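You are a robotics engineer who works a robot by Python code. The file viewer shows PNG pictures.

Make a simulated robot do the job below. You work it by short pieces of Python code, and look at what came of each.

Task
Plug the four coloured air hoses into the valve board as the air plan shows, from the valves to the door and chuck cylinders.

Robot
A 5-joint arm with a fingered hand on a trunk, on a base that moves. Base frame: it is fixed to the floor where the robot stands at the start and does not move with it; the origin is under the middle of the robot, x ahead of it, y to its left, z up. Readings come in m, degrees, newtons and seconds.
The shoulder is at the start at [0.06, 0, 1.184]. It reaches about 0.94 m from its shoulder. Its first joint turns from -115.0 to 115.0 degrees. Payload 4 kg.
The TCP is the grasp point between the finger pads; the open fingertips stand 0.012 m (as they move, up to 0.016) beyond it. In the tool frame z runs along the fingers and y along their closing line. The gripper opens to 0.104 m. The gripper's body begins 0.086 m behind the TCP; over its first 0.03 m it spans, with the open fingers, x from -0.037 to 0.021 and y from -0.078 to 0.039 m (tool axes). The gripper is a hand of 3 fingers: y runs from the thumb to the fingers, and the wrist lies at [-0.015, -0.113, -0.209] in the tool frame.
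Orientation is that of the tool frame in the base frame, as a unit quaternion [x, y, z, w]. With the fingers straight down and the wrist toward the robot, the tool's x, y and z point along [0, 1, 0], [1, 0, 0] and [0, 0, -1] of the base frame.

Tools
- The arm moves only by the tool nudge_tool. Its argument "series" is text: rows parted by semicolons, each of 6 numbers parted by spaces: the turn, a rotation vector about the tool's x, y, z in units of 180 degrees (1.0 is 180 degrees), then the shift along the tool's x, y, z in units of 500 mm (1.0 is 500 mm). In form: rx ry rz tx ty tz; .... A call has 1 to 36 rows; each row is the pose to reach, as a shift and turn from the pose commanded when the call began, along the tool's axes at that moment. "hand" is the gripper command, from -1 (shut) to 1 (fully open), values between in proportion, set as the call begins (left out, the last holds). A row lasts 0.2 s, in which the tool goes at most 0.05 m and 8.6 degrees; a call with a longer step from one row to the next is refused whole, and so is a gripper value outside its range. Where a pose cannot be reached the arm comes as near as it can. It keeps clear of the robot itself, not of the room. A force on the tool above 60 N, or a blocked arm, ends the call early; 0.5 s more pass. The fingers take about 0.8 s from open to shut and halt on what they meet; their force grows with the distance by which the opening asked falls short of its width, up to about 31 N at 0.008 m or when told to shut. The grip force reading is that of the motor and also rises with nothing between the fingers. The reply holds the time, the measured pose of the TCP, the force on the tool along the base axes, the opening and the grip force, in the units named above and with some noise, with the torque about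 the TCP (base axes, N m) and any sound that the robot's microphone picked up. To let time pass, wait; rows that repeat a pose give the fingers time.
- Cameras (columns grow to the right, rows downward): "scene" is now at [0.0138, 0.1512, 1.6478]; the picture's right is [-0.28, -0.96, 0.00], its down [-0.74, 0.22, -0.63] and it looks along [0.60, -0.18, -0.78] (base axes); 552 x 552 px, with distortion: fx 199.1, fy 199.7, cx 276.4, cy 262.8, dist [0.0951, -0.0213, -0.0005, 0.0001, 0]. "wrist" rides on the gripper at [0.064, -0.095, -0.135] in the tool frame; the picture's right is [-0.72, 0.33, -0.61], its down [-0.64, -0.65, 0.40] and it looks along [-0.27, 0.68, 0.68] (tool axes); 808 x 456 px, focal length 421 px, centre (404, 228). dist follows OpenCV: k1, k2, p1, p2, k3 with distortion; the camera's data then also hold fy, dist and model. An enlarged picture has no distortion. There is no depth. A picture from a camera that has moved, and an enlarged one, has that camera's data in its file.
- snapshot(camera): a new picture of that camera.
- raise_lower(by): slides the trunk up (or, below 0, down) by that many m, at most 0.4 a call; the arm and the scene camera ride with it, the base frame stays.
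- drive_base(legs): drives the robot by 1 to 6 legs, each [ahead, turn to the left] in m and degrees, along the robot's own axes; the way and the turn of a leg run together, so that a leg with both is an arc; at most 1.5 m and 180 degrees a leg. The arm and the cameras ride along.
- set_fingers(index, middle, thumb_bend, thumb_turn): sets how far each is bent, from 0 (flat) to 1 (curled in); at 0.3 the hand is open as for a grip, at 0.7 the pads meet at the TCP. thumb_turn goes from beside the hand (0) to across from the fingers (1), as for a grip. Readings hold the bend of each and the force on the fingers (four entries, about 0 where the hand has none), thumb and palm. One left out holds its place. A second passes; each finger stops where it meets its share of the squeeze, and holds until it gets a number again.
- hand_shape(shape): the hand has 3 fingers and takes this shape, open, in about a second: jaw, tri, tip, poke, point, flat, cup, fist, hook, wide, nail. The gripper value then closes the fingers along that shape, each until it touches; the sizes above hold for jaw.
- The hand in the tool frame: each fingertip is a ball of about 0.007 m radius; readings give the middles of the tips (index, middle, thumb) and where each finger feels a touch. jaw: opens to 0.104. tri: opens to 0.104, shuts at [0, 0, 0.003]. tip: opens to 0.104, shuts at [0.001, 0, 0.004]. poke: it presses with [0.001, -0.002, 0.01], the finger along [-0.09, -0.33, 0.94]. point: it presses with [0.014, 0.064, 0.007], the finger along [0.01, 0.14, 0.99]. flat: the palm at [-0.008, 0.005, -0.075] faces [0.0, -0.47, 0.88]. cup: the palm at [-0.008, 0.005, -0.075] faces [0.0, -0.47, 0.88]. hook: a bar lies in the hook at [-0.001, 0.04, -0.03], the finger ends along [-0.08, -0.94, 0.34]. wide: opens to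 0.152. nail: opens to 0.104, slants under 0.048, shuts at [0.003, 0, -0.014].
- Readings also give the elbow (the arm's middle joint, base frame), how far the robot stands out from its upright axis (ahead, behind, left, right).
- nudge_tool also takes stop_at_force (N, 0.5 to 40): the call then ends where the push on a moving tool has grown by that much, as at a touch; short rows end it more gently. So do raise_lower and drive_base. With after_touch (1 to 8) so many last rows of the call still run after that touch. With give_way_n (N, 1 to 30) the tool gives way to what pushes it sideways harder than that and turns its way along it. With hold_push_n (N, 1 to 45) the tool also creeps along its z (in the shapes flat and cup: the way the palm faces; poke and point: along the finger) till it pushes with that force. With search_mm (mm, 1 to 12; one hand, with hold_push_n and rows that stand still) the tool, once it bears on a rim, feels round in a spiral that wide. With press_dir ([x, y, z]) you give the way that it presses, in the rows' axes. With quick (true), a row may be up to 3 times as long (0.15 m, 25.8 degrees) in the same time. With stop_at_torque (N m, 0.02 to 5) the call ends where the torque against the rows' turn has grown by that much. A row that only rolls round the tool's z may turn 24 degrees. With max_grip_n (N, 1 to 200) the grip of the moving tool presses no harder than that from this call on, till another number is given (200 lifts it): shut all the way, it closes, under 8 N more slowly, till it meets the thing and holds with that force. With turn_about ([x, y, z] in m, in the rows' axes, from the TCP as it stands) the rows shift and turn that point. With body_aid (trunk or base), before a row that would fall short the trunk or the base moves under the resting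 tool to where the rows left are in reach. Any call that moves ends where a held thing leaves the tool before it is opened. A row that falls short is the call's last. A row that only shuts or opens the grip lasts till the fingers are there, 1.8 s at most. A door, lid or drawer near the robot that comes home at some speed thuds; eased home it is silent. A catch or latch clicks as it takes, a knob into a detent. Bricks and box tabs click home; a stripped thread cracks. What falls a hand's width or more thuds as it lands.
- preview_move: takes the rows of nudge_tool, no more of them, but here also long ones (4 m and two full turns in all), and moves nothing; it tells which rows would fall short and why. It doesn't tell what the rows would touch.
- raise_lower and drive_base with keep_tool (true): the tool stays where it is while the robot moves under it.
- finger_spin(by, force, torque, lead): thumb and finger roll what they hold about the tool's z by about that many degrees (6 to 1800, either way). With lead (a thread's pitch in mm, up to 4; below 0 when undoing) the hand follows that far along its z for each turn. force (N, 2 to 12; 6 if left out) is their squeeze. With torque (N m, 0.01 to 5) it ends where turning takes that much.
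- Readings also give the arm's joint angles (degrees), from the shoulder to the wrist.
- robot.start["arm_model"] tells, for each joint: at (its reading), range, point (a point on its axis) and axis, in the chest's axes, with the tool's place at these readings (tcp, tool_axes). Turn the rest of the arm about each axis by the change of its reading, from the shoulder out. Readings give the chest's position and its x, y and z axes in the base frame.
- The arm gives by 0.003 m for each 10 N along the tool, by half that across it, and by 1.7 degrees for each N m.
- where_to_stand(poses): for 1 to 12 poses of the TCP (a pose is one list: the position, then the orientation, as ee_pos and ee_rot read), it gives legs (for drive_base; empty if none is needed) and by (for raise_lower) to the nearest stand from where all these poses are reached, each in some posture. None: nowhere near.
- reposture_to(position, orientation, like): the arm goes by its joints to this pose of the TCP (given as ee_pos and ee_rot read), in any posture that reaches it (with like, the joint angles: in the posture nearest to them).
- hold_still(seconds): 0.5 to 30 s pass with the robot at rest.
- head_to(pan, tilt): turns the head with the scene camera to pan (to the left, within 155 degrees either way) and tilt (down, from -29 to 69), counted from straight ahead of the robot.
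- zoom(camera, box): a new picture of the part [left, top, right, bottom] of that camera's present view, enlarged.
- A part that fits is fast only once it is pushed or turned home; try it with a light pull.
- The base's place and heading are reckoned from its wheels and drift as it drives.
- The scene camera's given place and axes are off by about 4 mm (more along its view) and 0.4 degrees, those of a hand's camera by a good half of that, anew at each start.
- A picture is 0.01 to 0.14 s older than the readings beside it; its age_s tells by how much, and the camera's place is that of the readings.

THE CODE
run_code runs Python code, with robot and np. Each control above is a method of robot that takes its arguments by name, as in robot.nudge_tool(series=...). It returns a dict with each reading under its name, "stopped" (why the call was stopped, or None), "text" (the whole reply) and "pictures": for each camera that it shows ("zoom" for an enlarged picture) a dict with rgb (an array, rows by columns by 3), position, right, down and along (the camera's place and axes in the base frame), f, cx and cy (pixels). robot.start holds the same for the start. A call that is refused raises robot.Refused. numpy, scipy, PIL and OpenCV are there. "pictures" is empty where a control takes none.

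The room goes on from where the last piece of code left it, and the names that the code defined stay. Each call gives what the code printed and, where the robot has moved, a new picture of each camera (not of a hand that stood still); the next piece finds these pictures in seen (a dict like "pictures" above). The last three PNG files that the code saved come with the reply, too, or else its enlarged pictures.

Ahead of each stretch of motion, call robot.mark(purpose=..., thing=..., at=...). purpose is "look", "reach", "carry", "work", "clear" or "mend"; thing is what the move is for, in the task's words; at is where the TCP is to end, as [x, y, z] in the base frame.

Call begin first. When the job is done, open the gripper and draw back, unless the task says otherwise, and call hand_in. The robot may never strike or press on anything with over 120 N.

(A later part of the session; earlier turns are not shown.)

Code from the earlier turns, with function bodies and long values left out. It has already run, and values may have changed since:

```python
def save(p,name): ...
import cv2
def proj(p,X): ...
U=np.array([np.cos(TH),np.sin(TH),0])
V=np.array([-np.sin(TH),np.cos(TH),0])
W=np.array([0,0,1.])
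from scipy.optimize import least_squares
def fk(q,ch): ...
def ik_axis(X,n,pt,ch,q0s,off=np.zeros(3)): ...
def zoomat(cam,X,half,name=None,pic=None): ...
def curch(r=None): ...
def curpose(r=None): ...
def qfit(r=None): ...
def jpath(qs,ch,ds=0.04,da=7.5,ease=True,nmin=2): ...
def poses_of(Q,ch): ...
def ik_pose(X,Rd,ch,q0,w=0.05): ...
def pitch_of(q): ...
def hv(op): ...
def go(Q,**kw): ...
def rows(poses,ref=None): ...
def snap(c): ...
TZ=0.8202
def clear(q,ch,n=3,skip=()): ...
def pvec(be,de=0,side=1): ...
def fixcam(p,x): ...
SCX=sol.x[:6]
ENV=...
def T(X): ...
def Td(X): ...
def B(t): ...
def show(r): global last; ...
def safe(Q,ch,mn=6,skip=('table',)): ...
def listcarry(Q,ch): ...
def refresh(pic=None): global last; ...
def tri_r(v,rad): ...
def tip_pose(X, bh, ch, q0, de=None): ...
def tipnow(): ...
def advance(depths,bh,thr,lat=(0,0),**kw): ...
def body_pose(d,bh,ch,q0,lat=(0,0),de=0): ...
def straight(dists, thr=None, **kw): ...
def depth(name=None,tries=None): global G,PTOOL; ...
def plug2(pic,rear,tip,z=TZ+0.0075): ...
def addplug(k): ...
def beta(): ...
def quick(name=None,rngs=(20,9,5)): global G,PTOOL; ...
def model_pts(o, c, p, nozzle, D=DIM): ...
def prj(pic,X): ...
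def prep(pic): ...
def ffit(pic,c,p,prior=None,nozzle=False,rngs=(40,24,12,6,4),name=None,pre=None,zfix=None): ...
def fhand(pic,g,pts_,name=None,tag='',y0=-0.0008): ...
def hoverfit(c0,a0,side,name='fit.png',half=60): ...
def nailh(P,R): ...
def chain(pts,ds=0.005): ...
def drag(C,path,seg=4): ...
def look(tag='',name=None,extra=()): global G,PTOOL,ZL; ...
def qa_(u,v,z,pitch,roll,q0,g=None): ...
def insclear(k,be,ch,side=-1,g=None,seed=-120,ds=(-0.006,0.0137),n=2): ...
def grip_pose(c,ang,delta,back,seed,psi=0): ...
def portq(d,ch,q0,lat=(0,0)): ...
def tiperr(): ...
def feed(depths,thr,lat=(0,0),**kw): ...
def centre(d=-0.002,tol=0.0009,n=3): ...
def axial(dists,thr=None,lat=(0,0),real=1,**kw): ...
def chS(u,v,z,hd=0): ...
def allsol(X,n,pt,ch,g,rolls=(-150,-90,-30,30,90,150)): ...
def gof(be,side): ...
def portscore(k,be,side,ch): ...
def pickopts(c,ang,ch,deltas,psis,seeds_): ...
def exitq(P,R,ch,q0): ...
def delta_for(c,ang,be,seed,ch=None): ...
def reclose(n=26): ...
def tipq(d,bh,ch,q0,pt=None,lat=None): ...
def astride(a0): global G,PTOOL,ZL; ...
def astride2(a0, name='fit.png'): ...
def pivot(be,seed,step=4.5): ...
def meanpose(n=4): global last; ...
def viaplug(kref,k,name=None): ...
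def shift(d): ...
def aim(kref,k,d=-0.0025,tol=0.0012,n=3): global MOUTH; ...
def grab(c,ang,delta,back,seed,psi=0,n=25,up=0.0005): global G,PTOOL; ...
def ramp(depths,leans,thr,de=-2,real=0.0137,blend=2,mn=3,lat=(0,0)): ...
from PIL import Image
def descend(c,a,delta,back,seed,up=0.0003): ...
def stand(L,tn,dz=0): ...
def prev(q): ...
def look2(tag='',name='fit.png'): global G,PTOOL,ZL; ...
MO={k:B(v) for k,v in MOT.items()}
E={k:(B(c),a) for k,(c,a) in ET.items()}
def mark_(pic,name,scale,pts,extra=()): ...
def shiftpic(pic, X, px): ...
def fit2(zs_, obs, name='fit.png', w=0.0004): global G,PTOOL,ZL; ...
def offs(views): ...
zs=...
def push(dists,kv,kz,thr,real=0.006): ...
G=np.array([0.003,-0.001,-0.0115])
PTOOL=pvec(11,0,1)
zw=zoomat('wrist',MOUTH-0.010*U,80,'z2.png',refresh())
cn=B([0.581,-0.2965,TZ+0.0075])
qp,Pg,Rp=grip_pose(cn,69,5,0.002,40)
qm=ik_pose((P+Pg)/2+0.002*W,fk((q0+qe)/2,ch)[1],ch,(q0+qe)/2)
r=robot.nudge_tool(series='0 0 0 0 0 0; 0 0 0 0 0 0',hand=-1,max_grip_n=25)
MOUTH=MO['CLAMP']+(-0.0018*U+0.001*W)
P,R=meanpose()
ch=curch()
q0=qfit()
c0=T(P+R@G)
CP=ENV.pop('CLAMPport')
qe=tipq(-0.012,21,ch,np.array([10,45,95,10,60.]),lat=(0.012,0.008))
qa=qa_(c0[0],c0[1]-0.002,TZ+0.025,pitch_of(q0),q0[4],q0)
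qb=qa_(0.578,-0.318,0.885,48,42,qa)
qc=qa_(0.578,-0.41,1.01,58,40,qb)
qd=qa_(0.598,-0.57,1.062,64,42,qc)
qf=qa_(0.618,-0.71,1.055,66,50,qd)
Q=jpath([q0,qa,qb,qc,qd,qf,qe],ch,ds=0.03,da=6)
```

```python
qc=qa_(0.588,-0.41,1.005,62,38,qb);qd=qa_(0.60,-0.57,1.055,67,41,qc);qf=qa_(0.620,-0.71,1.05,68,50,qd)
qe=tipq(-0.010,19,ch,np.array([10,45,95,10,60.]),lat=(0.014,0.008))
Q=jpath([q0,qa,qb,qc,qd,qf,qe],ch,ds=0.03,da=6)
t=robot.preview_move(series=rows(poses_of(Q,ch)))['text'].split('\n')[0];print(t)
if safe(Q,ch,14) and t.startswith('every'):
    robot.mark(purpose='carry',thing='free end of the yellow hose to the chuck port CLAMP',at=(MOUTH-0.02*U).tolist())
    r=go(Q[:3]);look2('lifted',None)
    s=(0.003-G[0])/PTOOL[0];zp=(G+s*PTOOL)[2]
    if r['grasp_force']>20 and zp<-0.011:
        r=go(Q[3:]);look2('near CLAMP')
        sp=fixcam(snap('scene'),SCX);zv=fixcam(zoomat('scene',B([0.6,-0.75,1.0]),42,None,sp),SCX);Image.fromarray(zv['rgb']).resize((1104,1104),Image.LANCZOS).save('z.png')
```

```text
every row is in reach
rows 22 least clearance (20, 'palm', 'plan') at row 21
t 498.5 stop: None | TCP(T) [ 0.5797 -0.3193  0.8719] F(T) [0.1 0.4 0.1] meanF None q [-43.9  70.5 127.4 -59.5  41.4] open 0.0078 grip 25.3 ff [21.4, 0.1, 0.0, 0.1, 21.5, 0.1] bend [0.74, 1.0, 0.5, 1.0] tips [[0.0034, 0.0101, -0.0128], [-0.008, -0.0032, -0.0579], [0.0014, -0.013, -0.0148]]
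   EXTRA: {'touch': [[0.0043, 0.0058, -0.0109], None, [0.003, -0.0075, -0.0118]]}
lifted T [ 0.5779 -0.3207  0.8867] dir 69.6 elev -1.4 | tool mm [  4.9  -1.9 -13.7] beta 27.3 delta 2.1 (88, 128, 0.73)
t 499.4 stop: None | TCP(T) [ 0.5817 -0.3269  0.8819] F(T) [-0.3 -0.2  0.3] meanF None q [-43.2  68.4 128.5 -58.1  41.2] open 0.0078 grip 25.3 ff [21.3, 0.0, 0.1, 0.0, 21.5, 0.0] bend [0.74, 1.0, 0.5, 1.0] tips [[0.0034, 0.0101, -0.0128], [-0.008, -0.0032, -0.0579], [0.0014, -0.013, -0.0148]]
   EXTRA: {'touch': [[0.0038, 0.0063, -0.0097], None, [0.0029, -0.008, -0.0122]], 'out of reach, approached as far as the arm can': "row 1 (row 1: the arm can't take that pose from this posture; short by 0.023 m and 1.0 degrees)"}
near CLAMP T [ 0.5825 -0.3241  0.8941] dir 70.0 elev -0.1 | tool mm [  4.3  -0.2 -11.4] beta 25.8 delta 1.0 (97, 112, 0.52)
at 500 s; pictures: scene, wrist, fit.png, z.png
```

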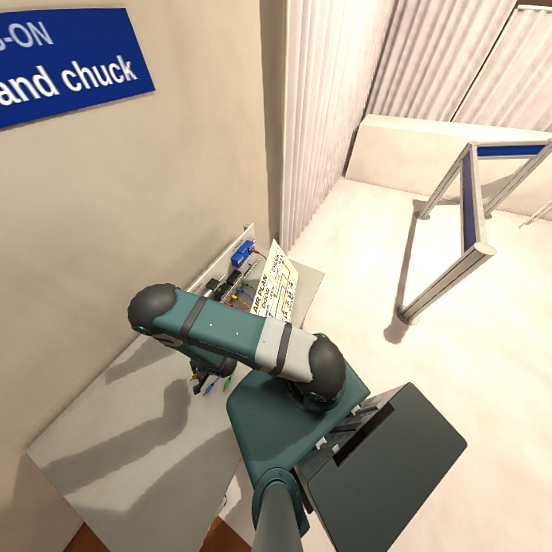

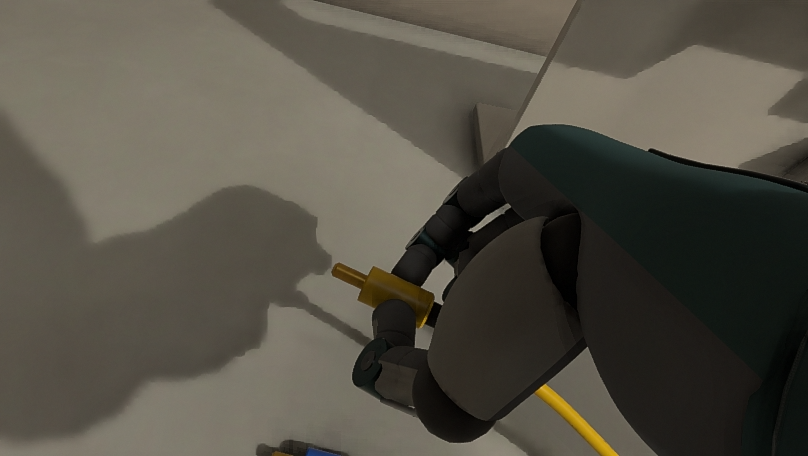

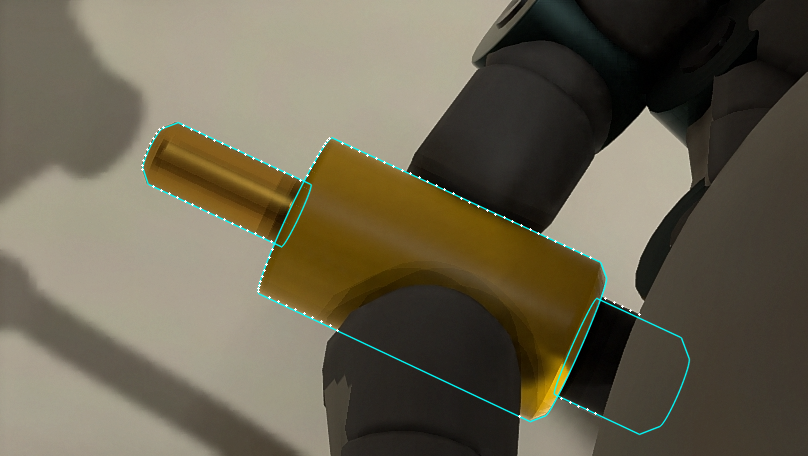

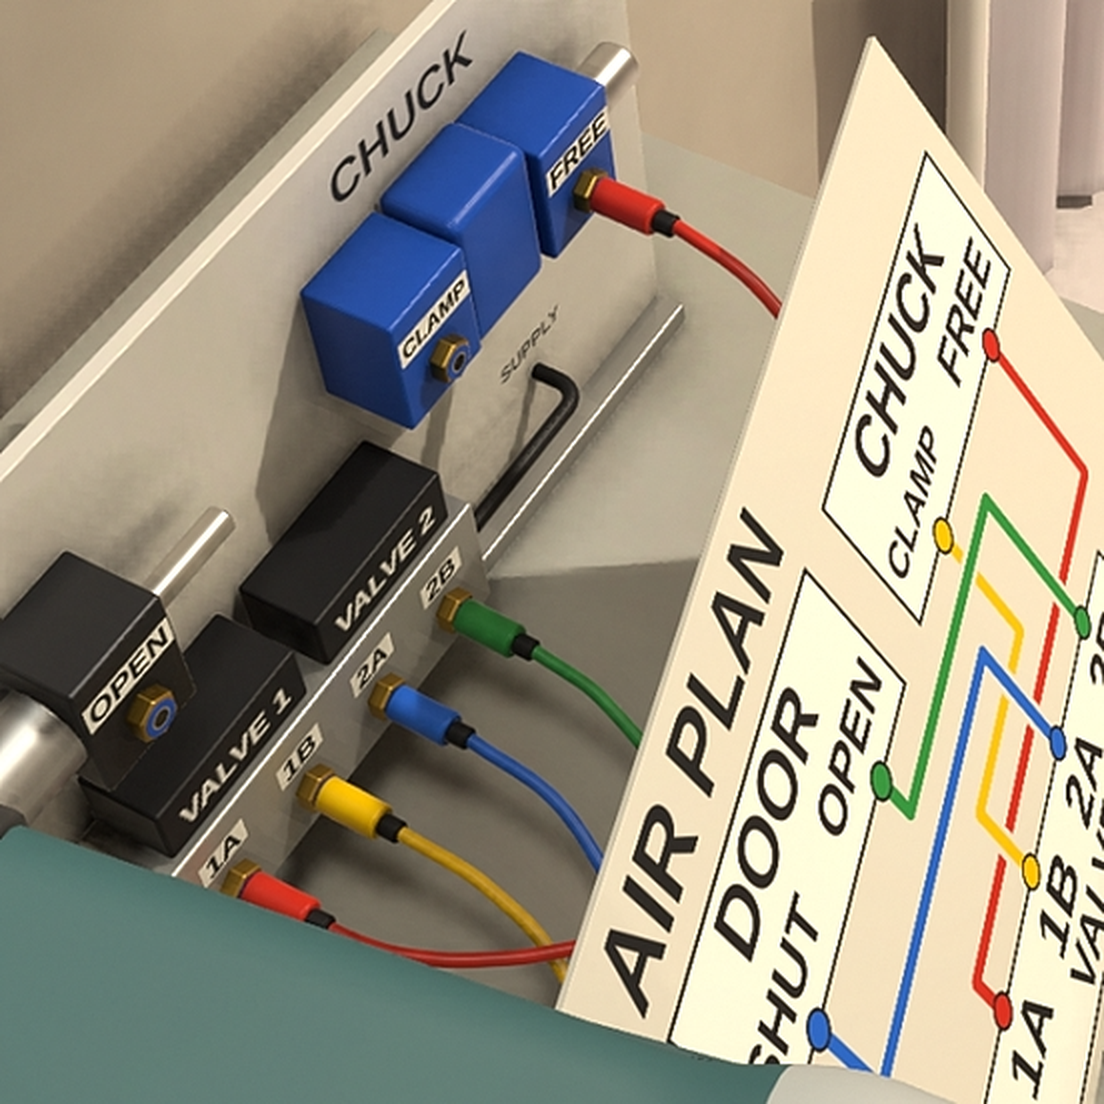

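```python
G=np.array([0.0047,-0.0011,-0.0125]);PTOOL=pvec(26.5,1.3,1)
def gosafe(Qf,mn,skip=('table',),tries=4,**kw):
    for i in range(tries):
        meanpose(8);ch=curch();Q=Qf(qfit(),ch)
        t=robot.preview_move(series=rows(poses_of(Q[:36],ch)))['text'].split('\n')[0]
        if t.startswith('every'): break
    else: print(t);return None
    if not safe(Q,ch,mn,skip): return None
    return go(Q,**kw)
r=gosafe(lambda q0,ch:jpath([q0,qc,qd,qf,qe],ch,ds=0.03,da=6),14)
if r:
    look2('near CLAMP')
    sp=fixcam(snap('scene'),SCX);zv=fixcam(zoomat('scene',B([0.6,-0.75,1.0]),42,None,sp),SCX);Image.fromarray(zv['rgb']).resize((1104,1104),Image.LANCZOS).save('z.png')
```

```text
rows 20 least clearance (20, 'palm', 'plan') at row 19
t 504.3 stop: None | TCP(T) [ 0.6335 -0.7869  1.0184] F(T) [-0.1  0.7  0. ] meanF None q [ 11.3  46.9 104.8   8.1  58.2] open 0.0076 grip 25.4 ff [20.9, 0.1, 0.1, 0.1, 21.2, 0.1] bend [0.75, 1.0, 0.5, 1.0] tips [[0.0037, 0.0104, -0.0145], [-0.008, -0.0032, -0.0579], [0.0032, -0.0128, -0.0146]]
   EXTRA: {'touch': [[0.0041, 0.0055, -0.0109], None, [0.0025, -0.008, -0.0139]]}
near CLAMP T [ 0.6349 -0.7896  1.0303] dir -3.3 elev 1.6 | tool mm [  5.4  -0.8 -11.3] beta 16.2 delta 2.4 (96, 114, 0.71)
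at 504 s; pictures: scene, wrist, fit.png, z.png
```

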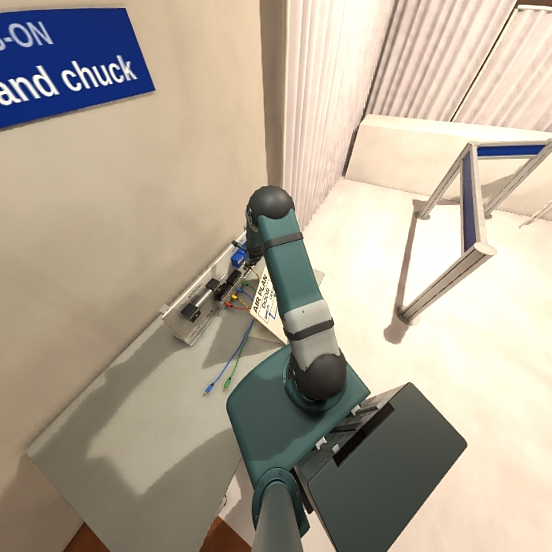

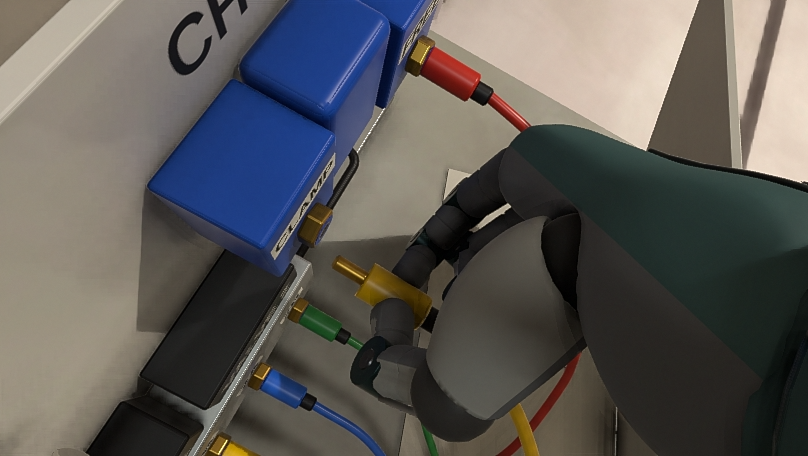

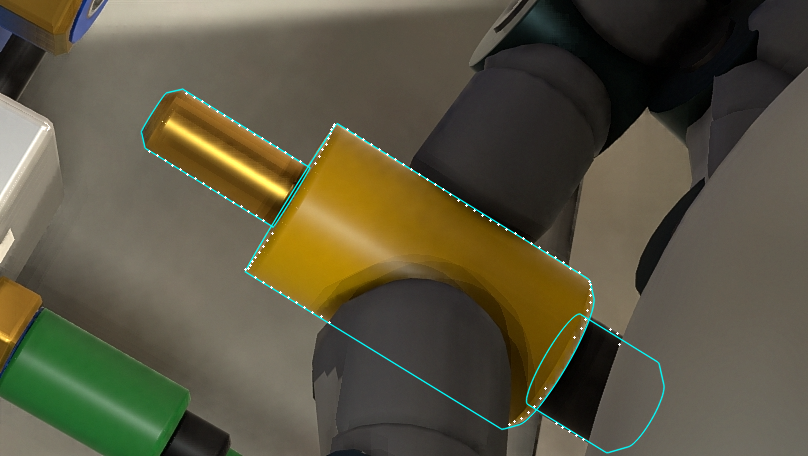

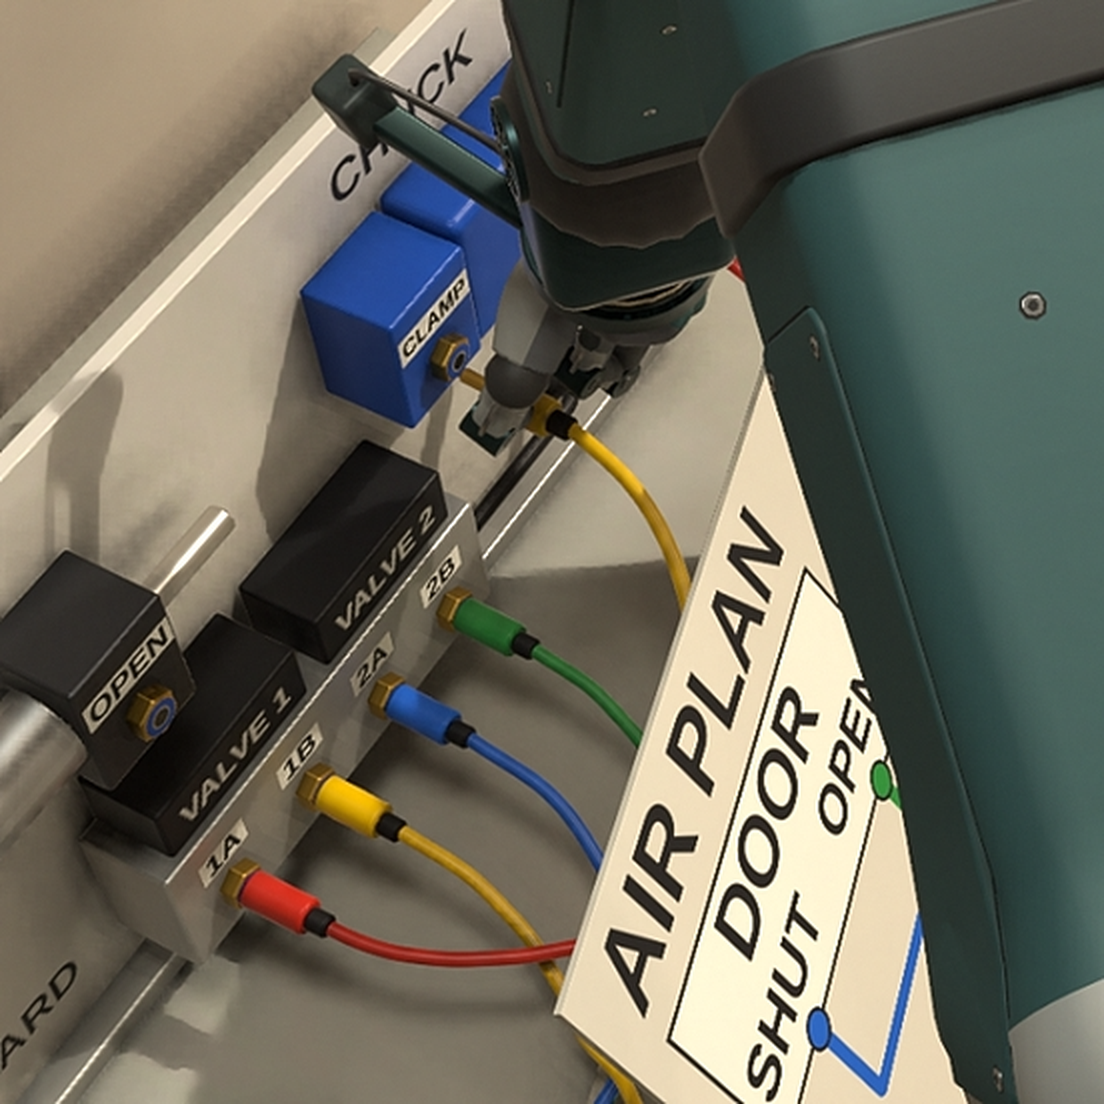

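```python
def twoviews(back=0.010,half=110):
    global zs,zw
    zs=fixcam(zoomat('scene',MOUTH-0.016*U,9,None,sp),SCX);zw=zoomat('wrist',(MOUTH+tipnow())/2-0.003*U,half,None,refresh());P,R=meanpose();c=P+R@G;p=R@PTOOL
    m=proj(zs,MOUTH);x0,y0=int(m[0]-60),int(m[1]-50)
    im=cv2.resize(zs['rgb'][y0:y0+150,x0:x0+240],None,fx=5,fy=5,interpolation=cv2.INTER_CUBIC);Image.fromarray(im).save('z1.png');save(zw,'z2.png')
    zs=dict(zs,cx=(zs['cx']-x0+0.5)*5-0.5,cy=(zs['cy']-y0+0.5)*5-0.5,f=zs['f']*5,rgb=im)
    print('scene: mouth',proj(zs,MOUTH).round(),'tip',proj(zs,tipnow()).round(),'rear',proj(zs,c-0.0228*p).round(),'| wrist: mouth',proj(zw,MOUTH).round(),'tip',proj(zw,tipnow()).round());tiperr()
twoviews()
```

```text
scene: mouth [306. 256.] tip [279. 300.] rear [949. 649.] | wrist: mouth [374. 168.] tip [386. 263.]
tip - mouth (mm) [-7.4 11.1 11.8]
at 504 s; pictures: z1.png, z2.png
```

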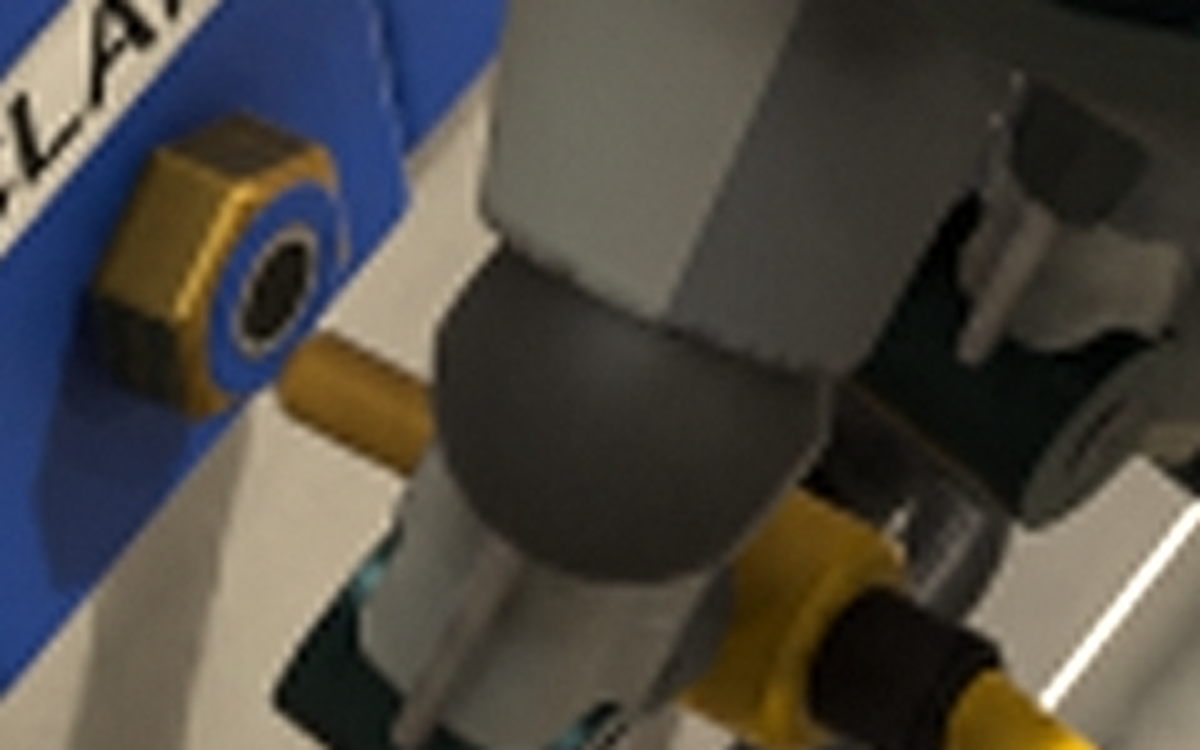

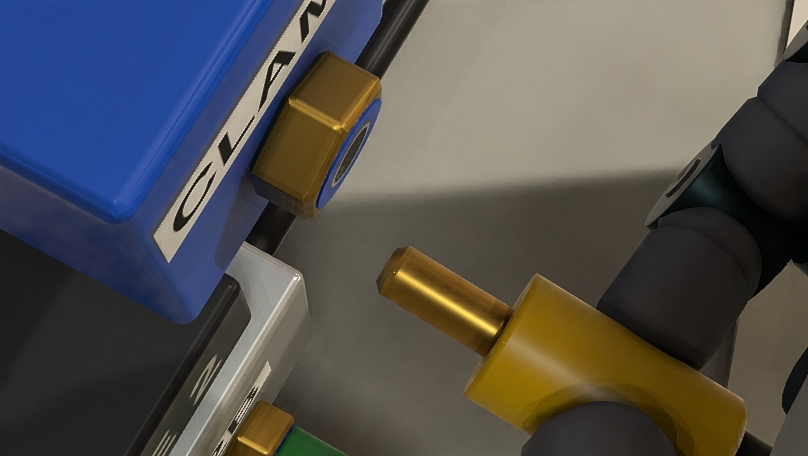

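```python
def relfix(ms,ts,mw,tw,rs=None):
    # mouth and tip pixels in scene and wrist zooms -> put MOUTH right relative to the hand
    global MOUTH,G,PTOOL
    P,R=meanpose();t0=tipnow();zw_=shiftpic(zw,t0,tw);zs_=shiftpic(zs,t0,ts)
    f=lambda x:np.r_[(proj(zw_,MOUTH+x*1e-3)-mw)/2.,(proj(zs_,MOUTH+x*1e-3)-ms)/6.]
    s=least_squares(f,np.zeros(3));MOUTH=MOUTH+s.x*1e-3;print('mouth moved',Td(s.x).round(1),'resid',s.fun.round(1))
    if rs is not None:
        J=np.array([proj(zs_,t0-0.0503*(R@PTOOL)+0.001*d)-proj(zs_,t0-0.0503*(R@PTOOL)) for d in (R@PTOOL,W)]).T
        print('rear off (along, up) mm',np.linalg.solve(J,np.array(rs)-proj(zs_,t0-0.0503*(R@PTOOL))).round(1))
    return tiperr()
relfix((277,290),(300,366),(351,154),(388,266),(972,712))
CP=ENV.pop('CLAMPport')
def app(q0,ch,bh,de,d=-0.003):
    pt=PTOOL;off=G+0.0275*pt
    qe=ik_axis(MOUTH+d*U,U,pvec(bh,de,1),ch,[q0],off=off)[0]
    qm=ik_axis(MOUTH+(d-0.003)*U+0.25*(np.eye(3)-np.outer(U,U))@(tipnow()-MOUTH),U,pvec(bh,de,1),ch,[q0],off=off)[0]
    return np.vstack([jpath([q0,qm,qe],ch,ds=0.009,da=3),qe])
r=gosafe(lambda q0,ch:app(q0,ch,16,1),10,stop_at_force=4)
if r: look2('before',None);twoviews(half=70)
```

```text
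mouth moved [ 3.4 -0.1  1.2] resid [-0.2  0.1  0.4 -0.1]
rear off (along, up) mm [-0.2  0.5]
tip - mouth (mm) [-10.8  11.2  10.6]
rows 5 least clearance (22, 'palm', 'plan') at row 0
t 506.4 stop: None | TCP(T) [ 0.6396 -0.7974  1.0082] F(T) [-0.3  0.1 -0.5] meanF None q [11.7 50.  99.3 12.7 55.8] open 0.0075 grip 24.9 ff [21.4, 0.1, 0.1, 0.0, 21.3, 0.0] bend [0.75, 1.0, 0.5, 1.0] tips [[0.0037, 0.0104, -0.0145], [-0.008, -0.0032, -0.0579], [0.0032, -0.0128, -0.0146]]
   EXTRA: {'touch': [[0.0043, 0.0062, -0.0114], None, [0.0038, -0.0084, -0.0144]]}
before T [ 0.6415 -0.8016  1.0197] dir -1.2 elev 0.5 | tool mm [  5.5  -1.  -11.6] beta 15.2 delta 1.7 (96, 118, 0.78)
scene: mouth [303. 254.] tip [357. 288.] rear [1033.  601.] | wrist: mouth [339. 185.] tip [391. 225.]
tip - mouth (mm) [-4.3  0.5 -0.3]
at 506 s; pictures: scene, wrist, z1.png, z2.png
```

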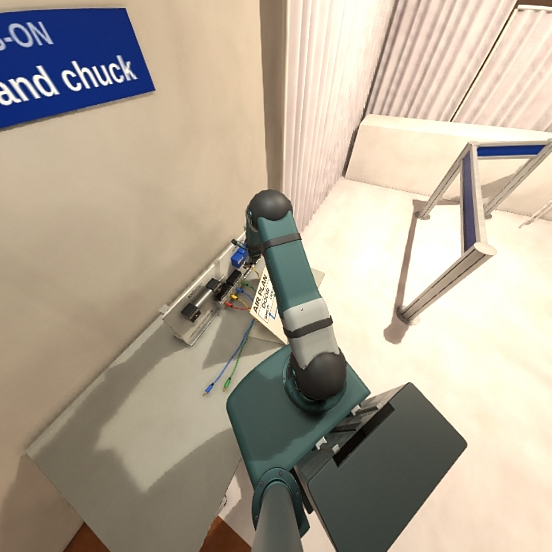

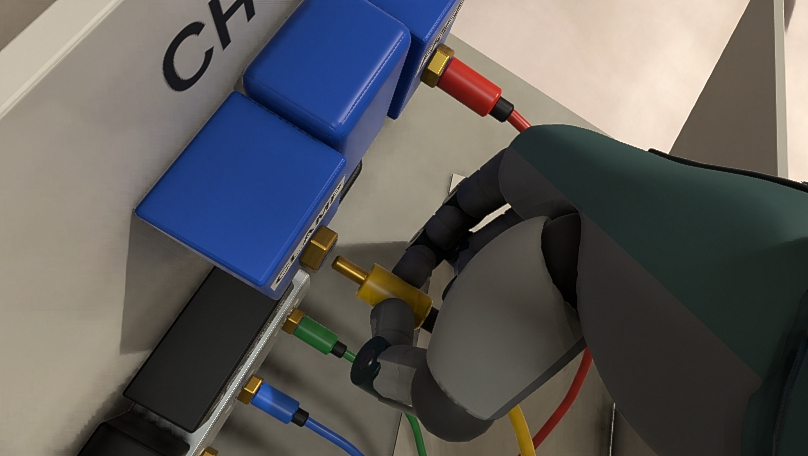

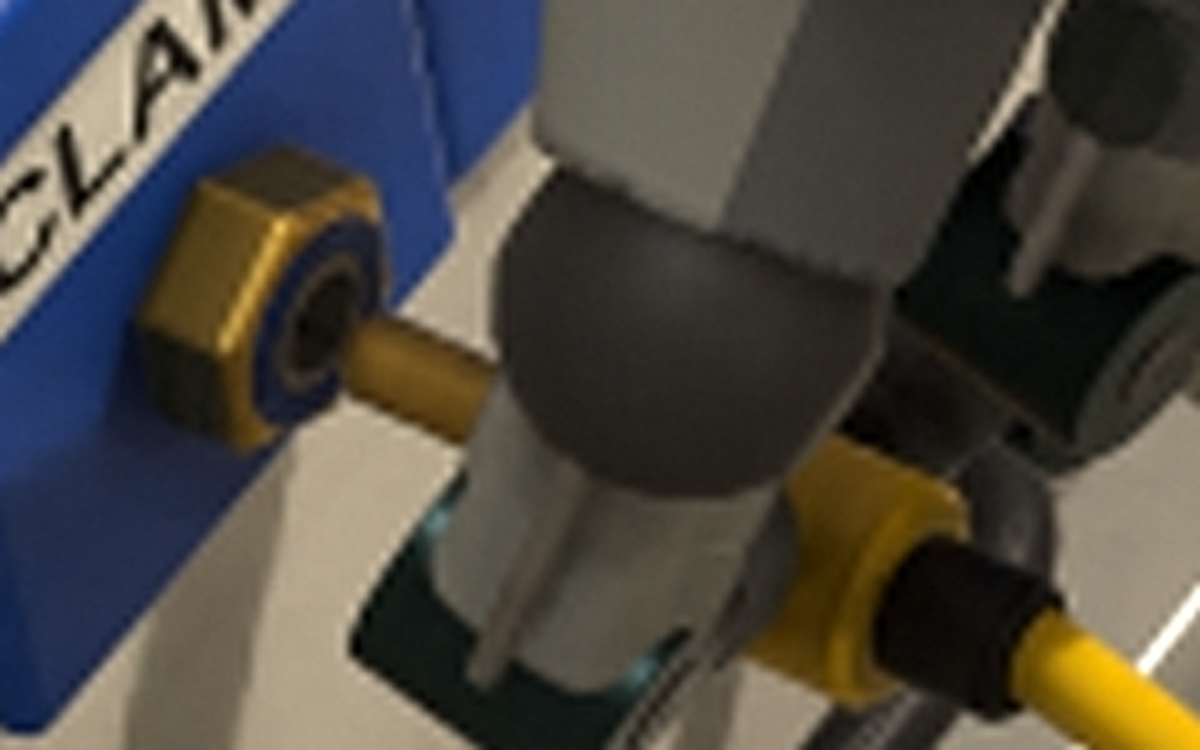

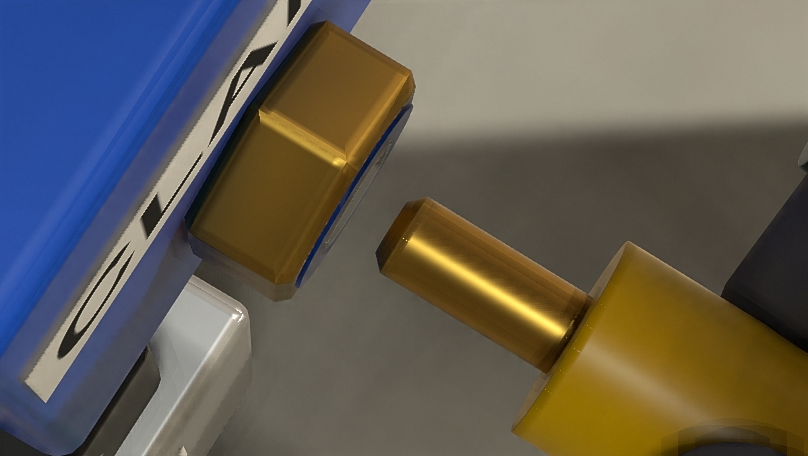

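```python
e=relfix((321,324),(365,352),(357,195.5),(393,227),(1036,655))
def feed(e,dists,thr=4):
    def f(q0,ch):
        P,R=curpose();q=q0;Q=[]
        for d in dists: q=ik_axis(P+R@G+d*U-e[1]*V-e[2]*W,R@PTOOL,PTOOL,ch,[q],off=G)[0];Q.append(q)
        return np.array(Q)
    return gosafe(f,8,stop_at_force=thr)
if np.hypot(e[1],e[2])<0.0018:
    robot.mark(purpose='work',thing='yellow hose plug into the chuck port CLAMP',at=(curpose()[0]+0.017*U).tolist())
    r=feed(e,np.r_[0.001,np.arange(0.0025,0.0088-e[0],0.0016)]);look2('fed');meanpose();tiperr()
```

```text
mouth moved [-1.2  0.   0.3] resid [-0.3  0.1  0.8 -0.3]
rear off (along, up) mm [0.3 0.8]
tip - mouth (mm) [-3.1  0.5 -0.6]
rows 7 least clearance (26, 'fingers', 'CLAMPblk') at row 6
t 508.4 stop: stopped in row 7: the force on the tool changed by as much as was asked; the commanded pose now lies on the row's line, as far along as the tool got | TCP(T) [ 0.6487 -0.7979  1.008 ] F(T) [ 2.1 -0.4 -0.8] meanF None q [11.1 50.8 97.2 14.4 56.4] open 0.0076 grip 24.9 ff [22.8, 0.0, 0.1, 0.0, 21.9, 0.0] bend [0.75, 1.0, 0.5, 1.0] tips [[0.0037, 0.0104, -0.0145], [-0.008, -0.0032, -0.0579], [0.0032, -0.0128, -0.0146]]
   EXTRA: {'touch': [[0.004, 0.0059, -0.0114], None, [0.0034, -0.0079, -0.0146]]}
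fed T [ 0.6503 -0.8018  1.0217] dir -1.3 elev -1.0 | tool mm [  5.2  -1.  -11.8] beta 16.3 delta 2.3 (76, 104, 0.66)
tip - mouth (mm) [5.7 0.2 0.6]
at 508 s; pictures: scene, wrist, fit.png
```

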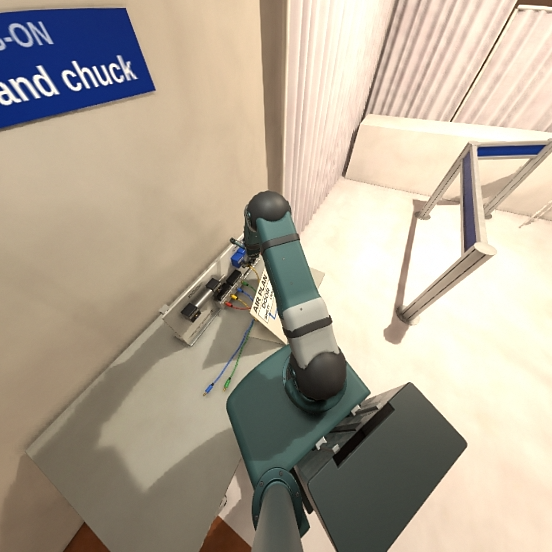

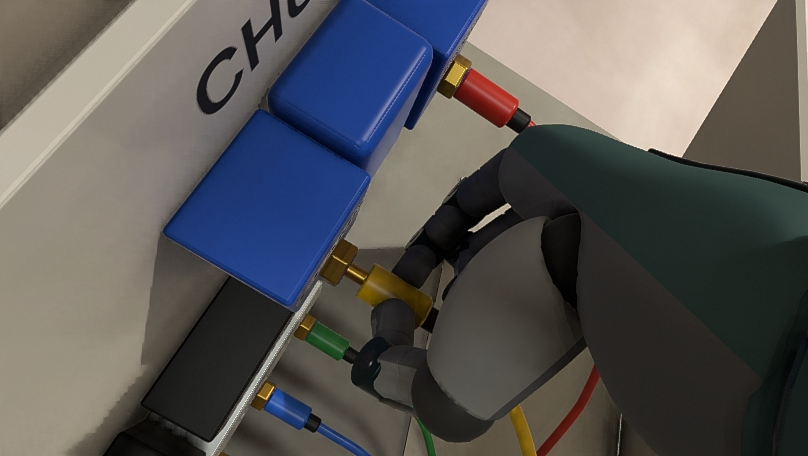

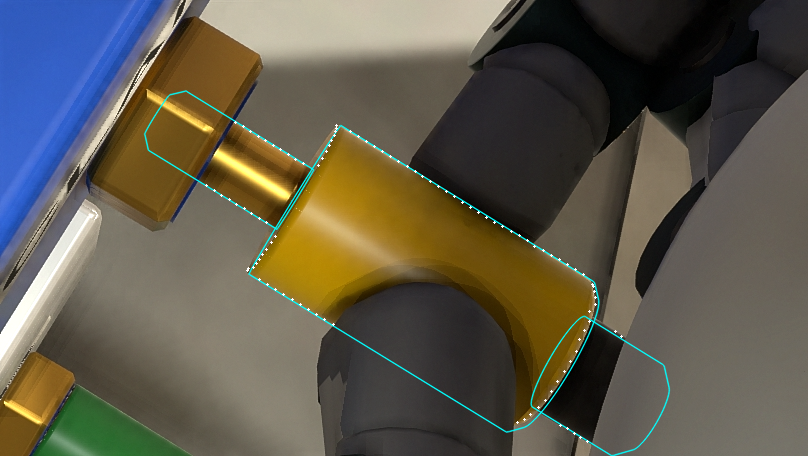

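```python
r=push(np.arange(0.002,0.0181,0.002),0.08,-0.04,20,real=0.010)
zw=zoomat('wrist',MOUTH-0.010*U,80,'z2.png',refresh())
```

```text
rows 5 least clearance (17, 'fingers', 'CLAMPblk') at row 4
t 510.7 stop: None | TCP(T) [ 0.659  -0.7959  1.0091] F(T) [-18.1  -5.5  -0.4] meanF None q [10.2 52.  94.6 16.5 57.7] open 0.0083 grip 25.6 ff [27.3, 0.1, 0.0, 0.0, 21.7, 0.0] bend [0.75, 1.0, 0.5, 1.0] tips [[0.0037, 0.0104, -0.0145], [-0.008, -0.0032, -0.0579], [0.0005, -0.012, -0.0163]]
   EXTRA: {'touch': [[0.0032, 0.0062, -0.0114], None, [0.0009, -0.0081, -0.0142]], 'heard': 'snap'}
at 511 s; pictures: scene, wrist, z2.png
```

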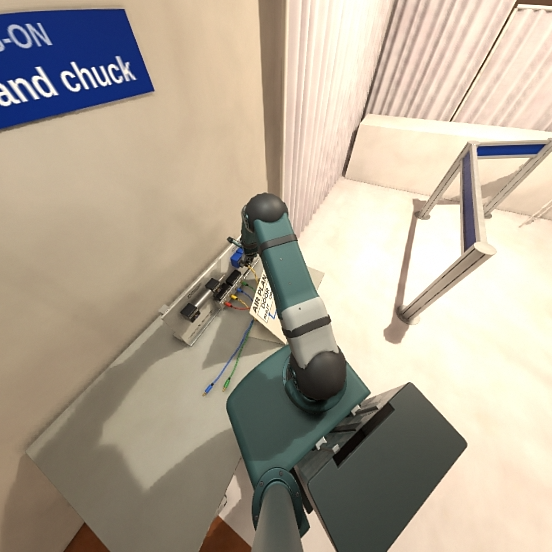

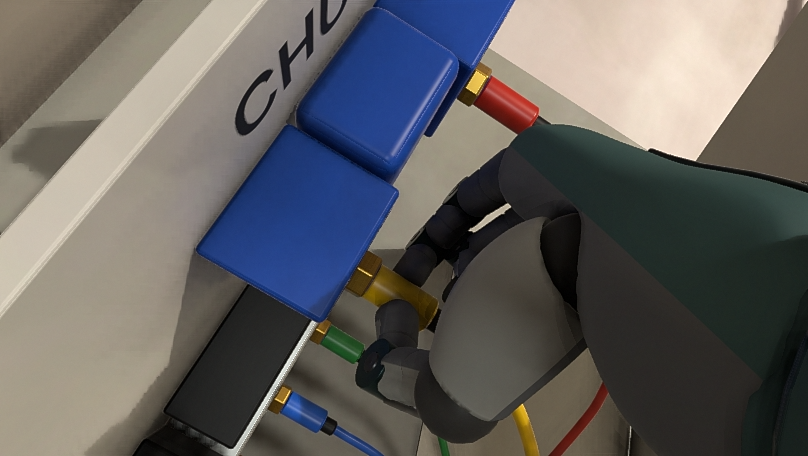

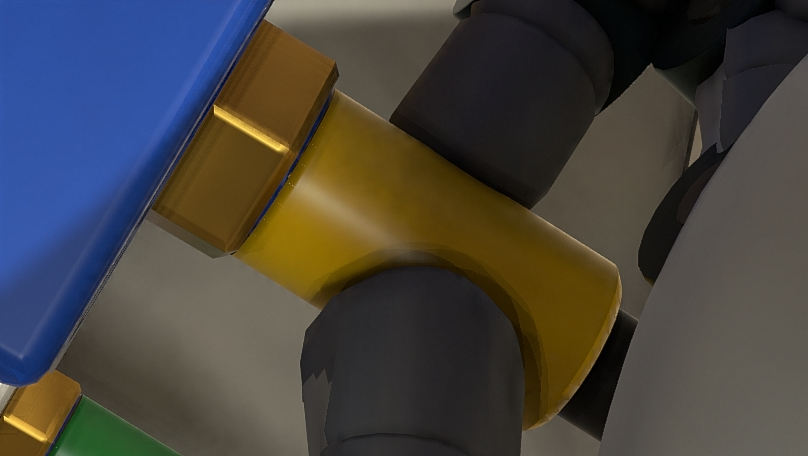

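```python
robot.mark(purpose='work',thing='light pull on the yellow plug in CLAMP',at=(curpose()[0]-0.004*U).tolist())
r=push([-0.005,-0.010,-0.0138,-0.0138,-0.0138],0.11,-0.04,None,real=-1)
zw=zoomat('wrist',MOUTH-0.010*U,80,'z2.png',refresh())
sp=fixcam(snap('scene'),SCX);zv=fixcam(zoomat('scene',B([0.52,-0.44,0.83]),48,None,sp),SCX);Image.fromarray(zv['rgb']).resize((1104,1104),Image.LANCZOS).save('z.png')
```

```text
t 511.9 stop: None | TCP(T) [ 0.6546 -0.7971  1.0095] F(T) [ 9.3  1.2 -2. ] meanF [ 8.5   0.49 -2.  ] q [10.8 51.2 96.  15.6 56.5] open 0.0073 grip 24.7 ff [22.4, 0.0, 0.0, 0.0, 22.2, 0.0] bend [0.74, 1.0, 0.5, 1.0] tips [[0.0053, 0.0105, -0.0127], [-0.008, -0.0032, -0.0579], [0.0036, -0.0122, -0.0159]]
   EXTRA: {'touch': [[0.0059, 0.0071, -0.0106], None, [0.0051, -0.0072, -0.0124]]}
at 512 s; pictures: scene, wrist, z2.png, z.png
```

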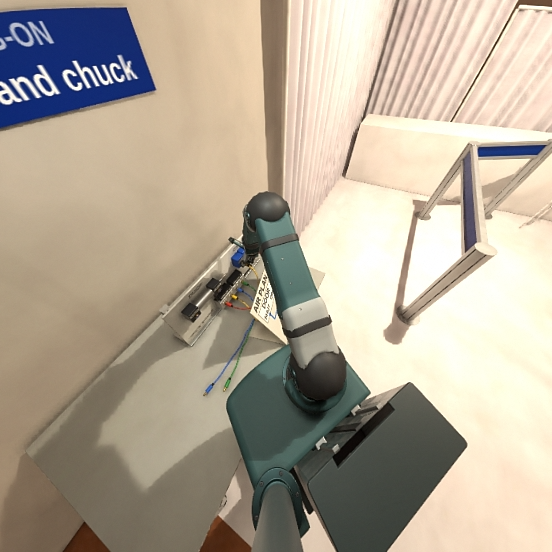

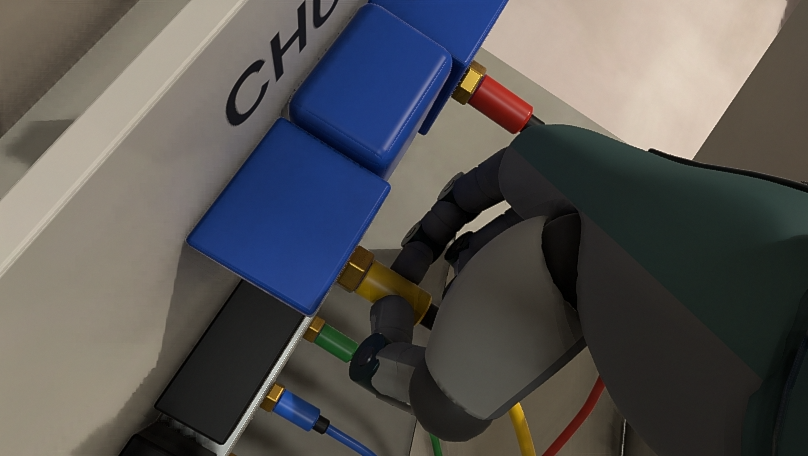

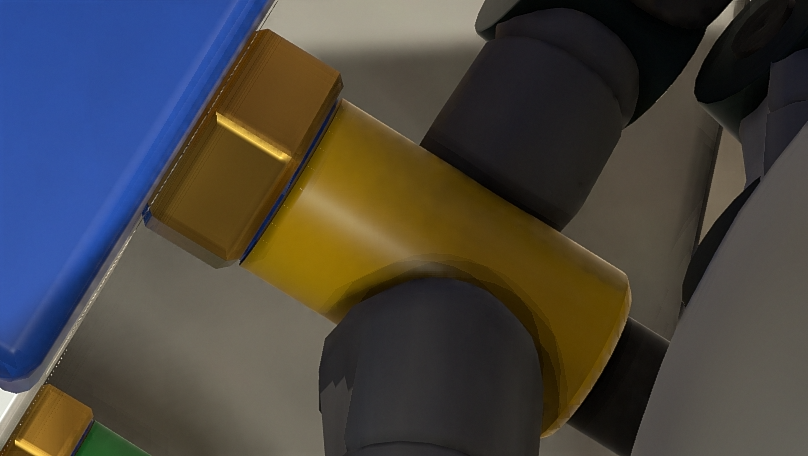

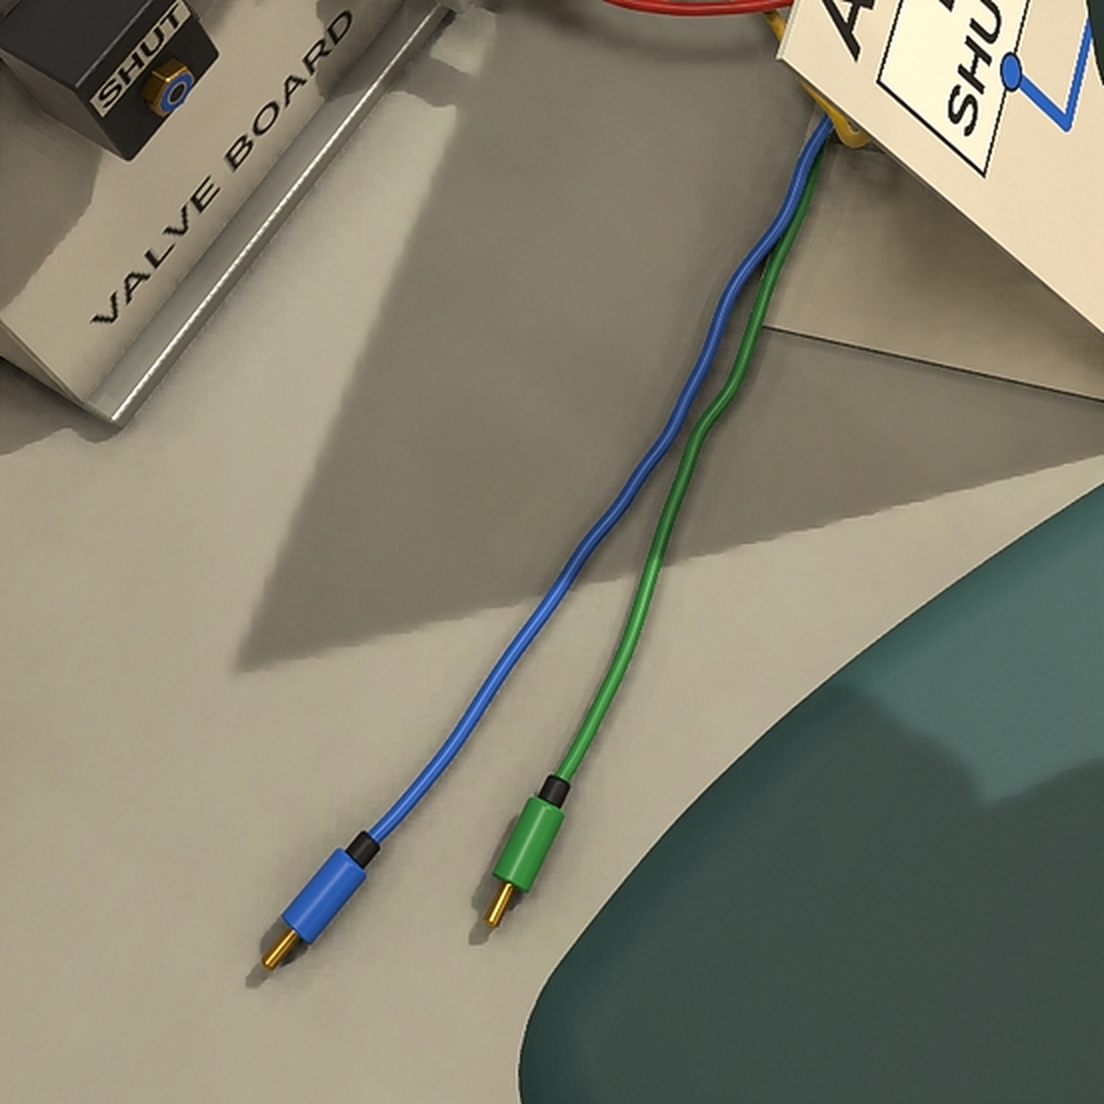

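```python
ENV['CLAMPport']=CP;addplug('CLAMP')
for k,a,b in [('blue',(373/2,839/2),(267/2,966/2)),('green',(559/2,780/2),(491/2,924/2))]:
    c,a_,L=plug2(zv,a,b);E[k]=(c,a_);print(k,T(c).round(3),round(a_),round(L,4))
    for de in (3,6): q,_,_=grip_pose(c,a_,de,0.002,10);print('   ',prev(q)[:100])
ch=curch()
for k in ['OPEN','SHUT']:
    sv=ENV.pop(k+'port');print(k,[(be,)+portscore(k,be,1,ch) for be in (-12,-6,0,6,12,20,30)]);ENV[k+'port']=sv
```

```text
blue [ 0.525 -0.313  0.828] 81 0.0489
nail q [-47.7  81.7 124.4 -67.3  30.1] err 0.0000 beta 19.3 side 1.0 wrist [ 0.405 -0.383  1.006] [(148, 'forearm', 'plan'), (151, 'fingers', 'foot'), (154, 'palm', 'foot')]
    every row is in reach
nail q [-47.9  80.8 124.5 -65.5  26.4] err 0.0000 beta 16.6 side 1.0 wrist [ 0.409 -0.381  1.01 ] [(149, 'forearm', 'plan'), (152, 'fingers', 'foot'), (154, 'palm', 'foot')]
    every row is in reach
green [ 0.472 -0.36   0.828] 97 0.0486
nail q [-43.8  82.4 131.5 -71.1   4.6] err 0.0000 beta 2.8 side 1.0 wrist [ 0.366 -0.408  1.022] [(133, 'forearm', 'plan'), (140, 'wrist', 'plan'), (152, 'block', 'plan')]
    every row is in reach
nail q [-44.1  82.2 131.6 -70.8   1.3] err 0.0000 beta 0.8 side 1.0 wrist [ 0.367 -0.407  1.023] [(134, 'forearm', 'plan'), (141, 'wrist', 'plan'), (153, 'block', 'plan')]
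    every row is in reach
OPEN [(-12, 7, 'fing/OPENbl', 100, 57), (-6, 12, 'fing/OPENbl', 95, 61), (0, 16, 'fing/OPENbl', 89, 65), (6, 17, 'fing/OPENbl', 84, 69), (12, 18, 'fing/OPENbl', 79, 72), (20, 19, 'fing/OPENbl', 72, 77), (30, 20, 'fing/OPENbl', 63, 82)]
SHUT [(-12, -1, 'palm/barrel', 99, 74), (-6, 4, 'palm/barrel', 94, 78), (0, 10, 'palm/barrel', 89, 82), (6, 16, 'palm/barrel', 85, 85), (12, 18, 'fing/SHUTbl', 80, 89), (20, 19, 'fing/SHUTbl', 73, 94), (30, 20, 'fing/SHUTbl', 66, 101)]
at 512 s; pictures: scene, wrist
```

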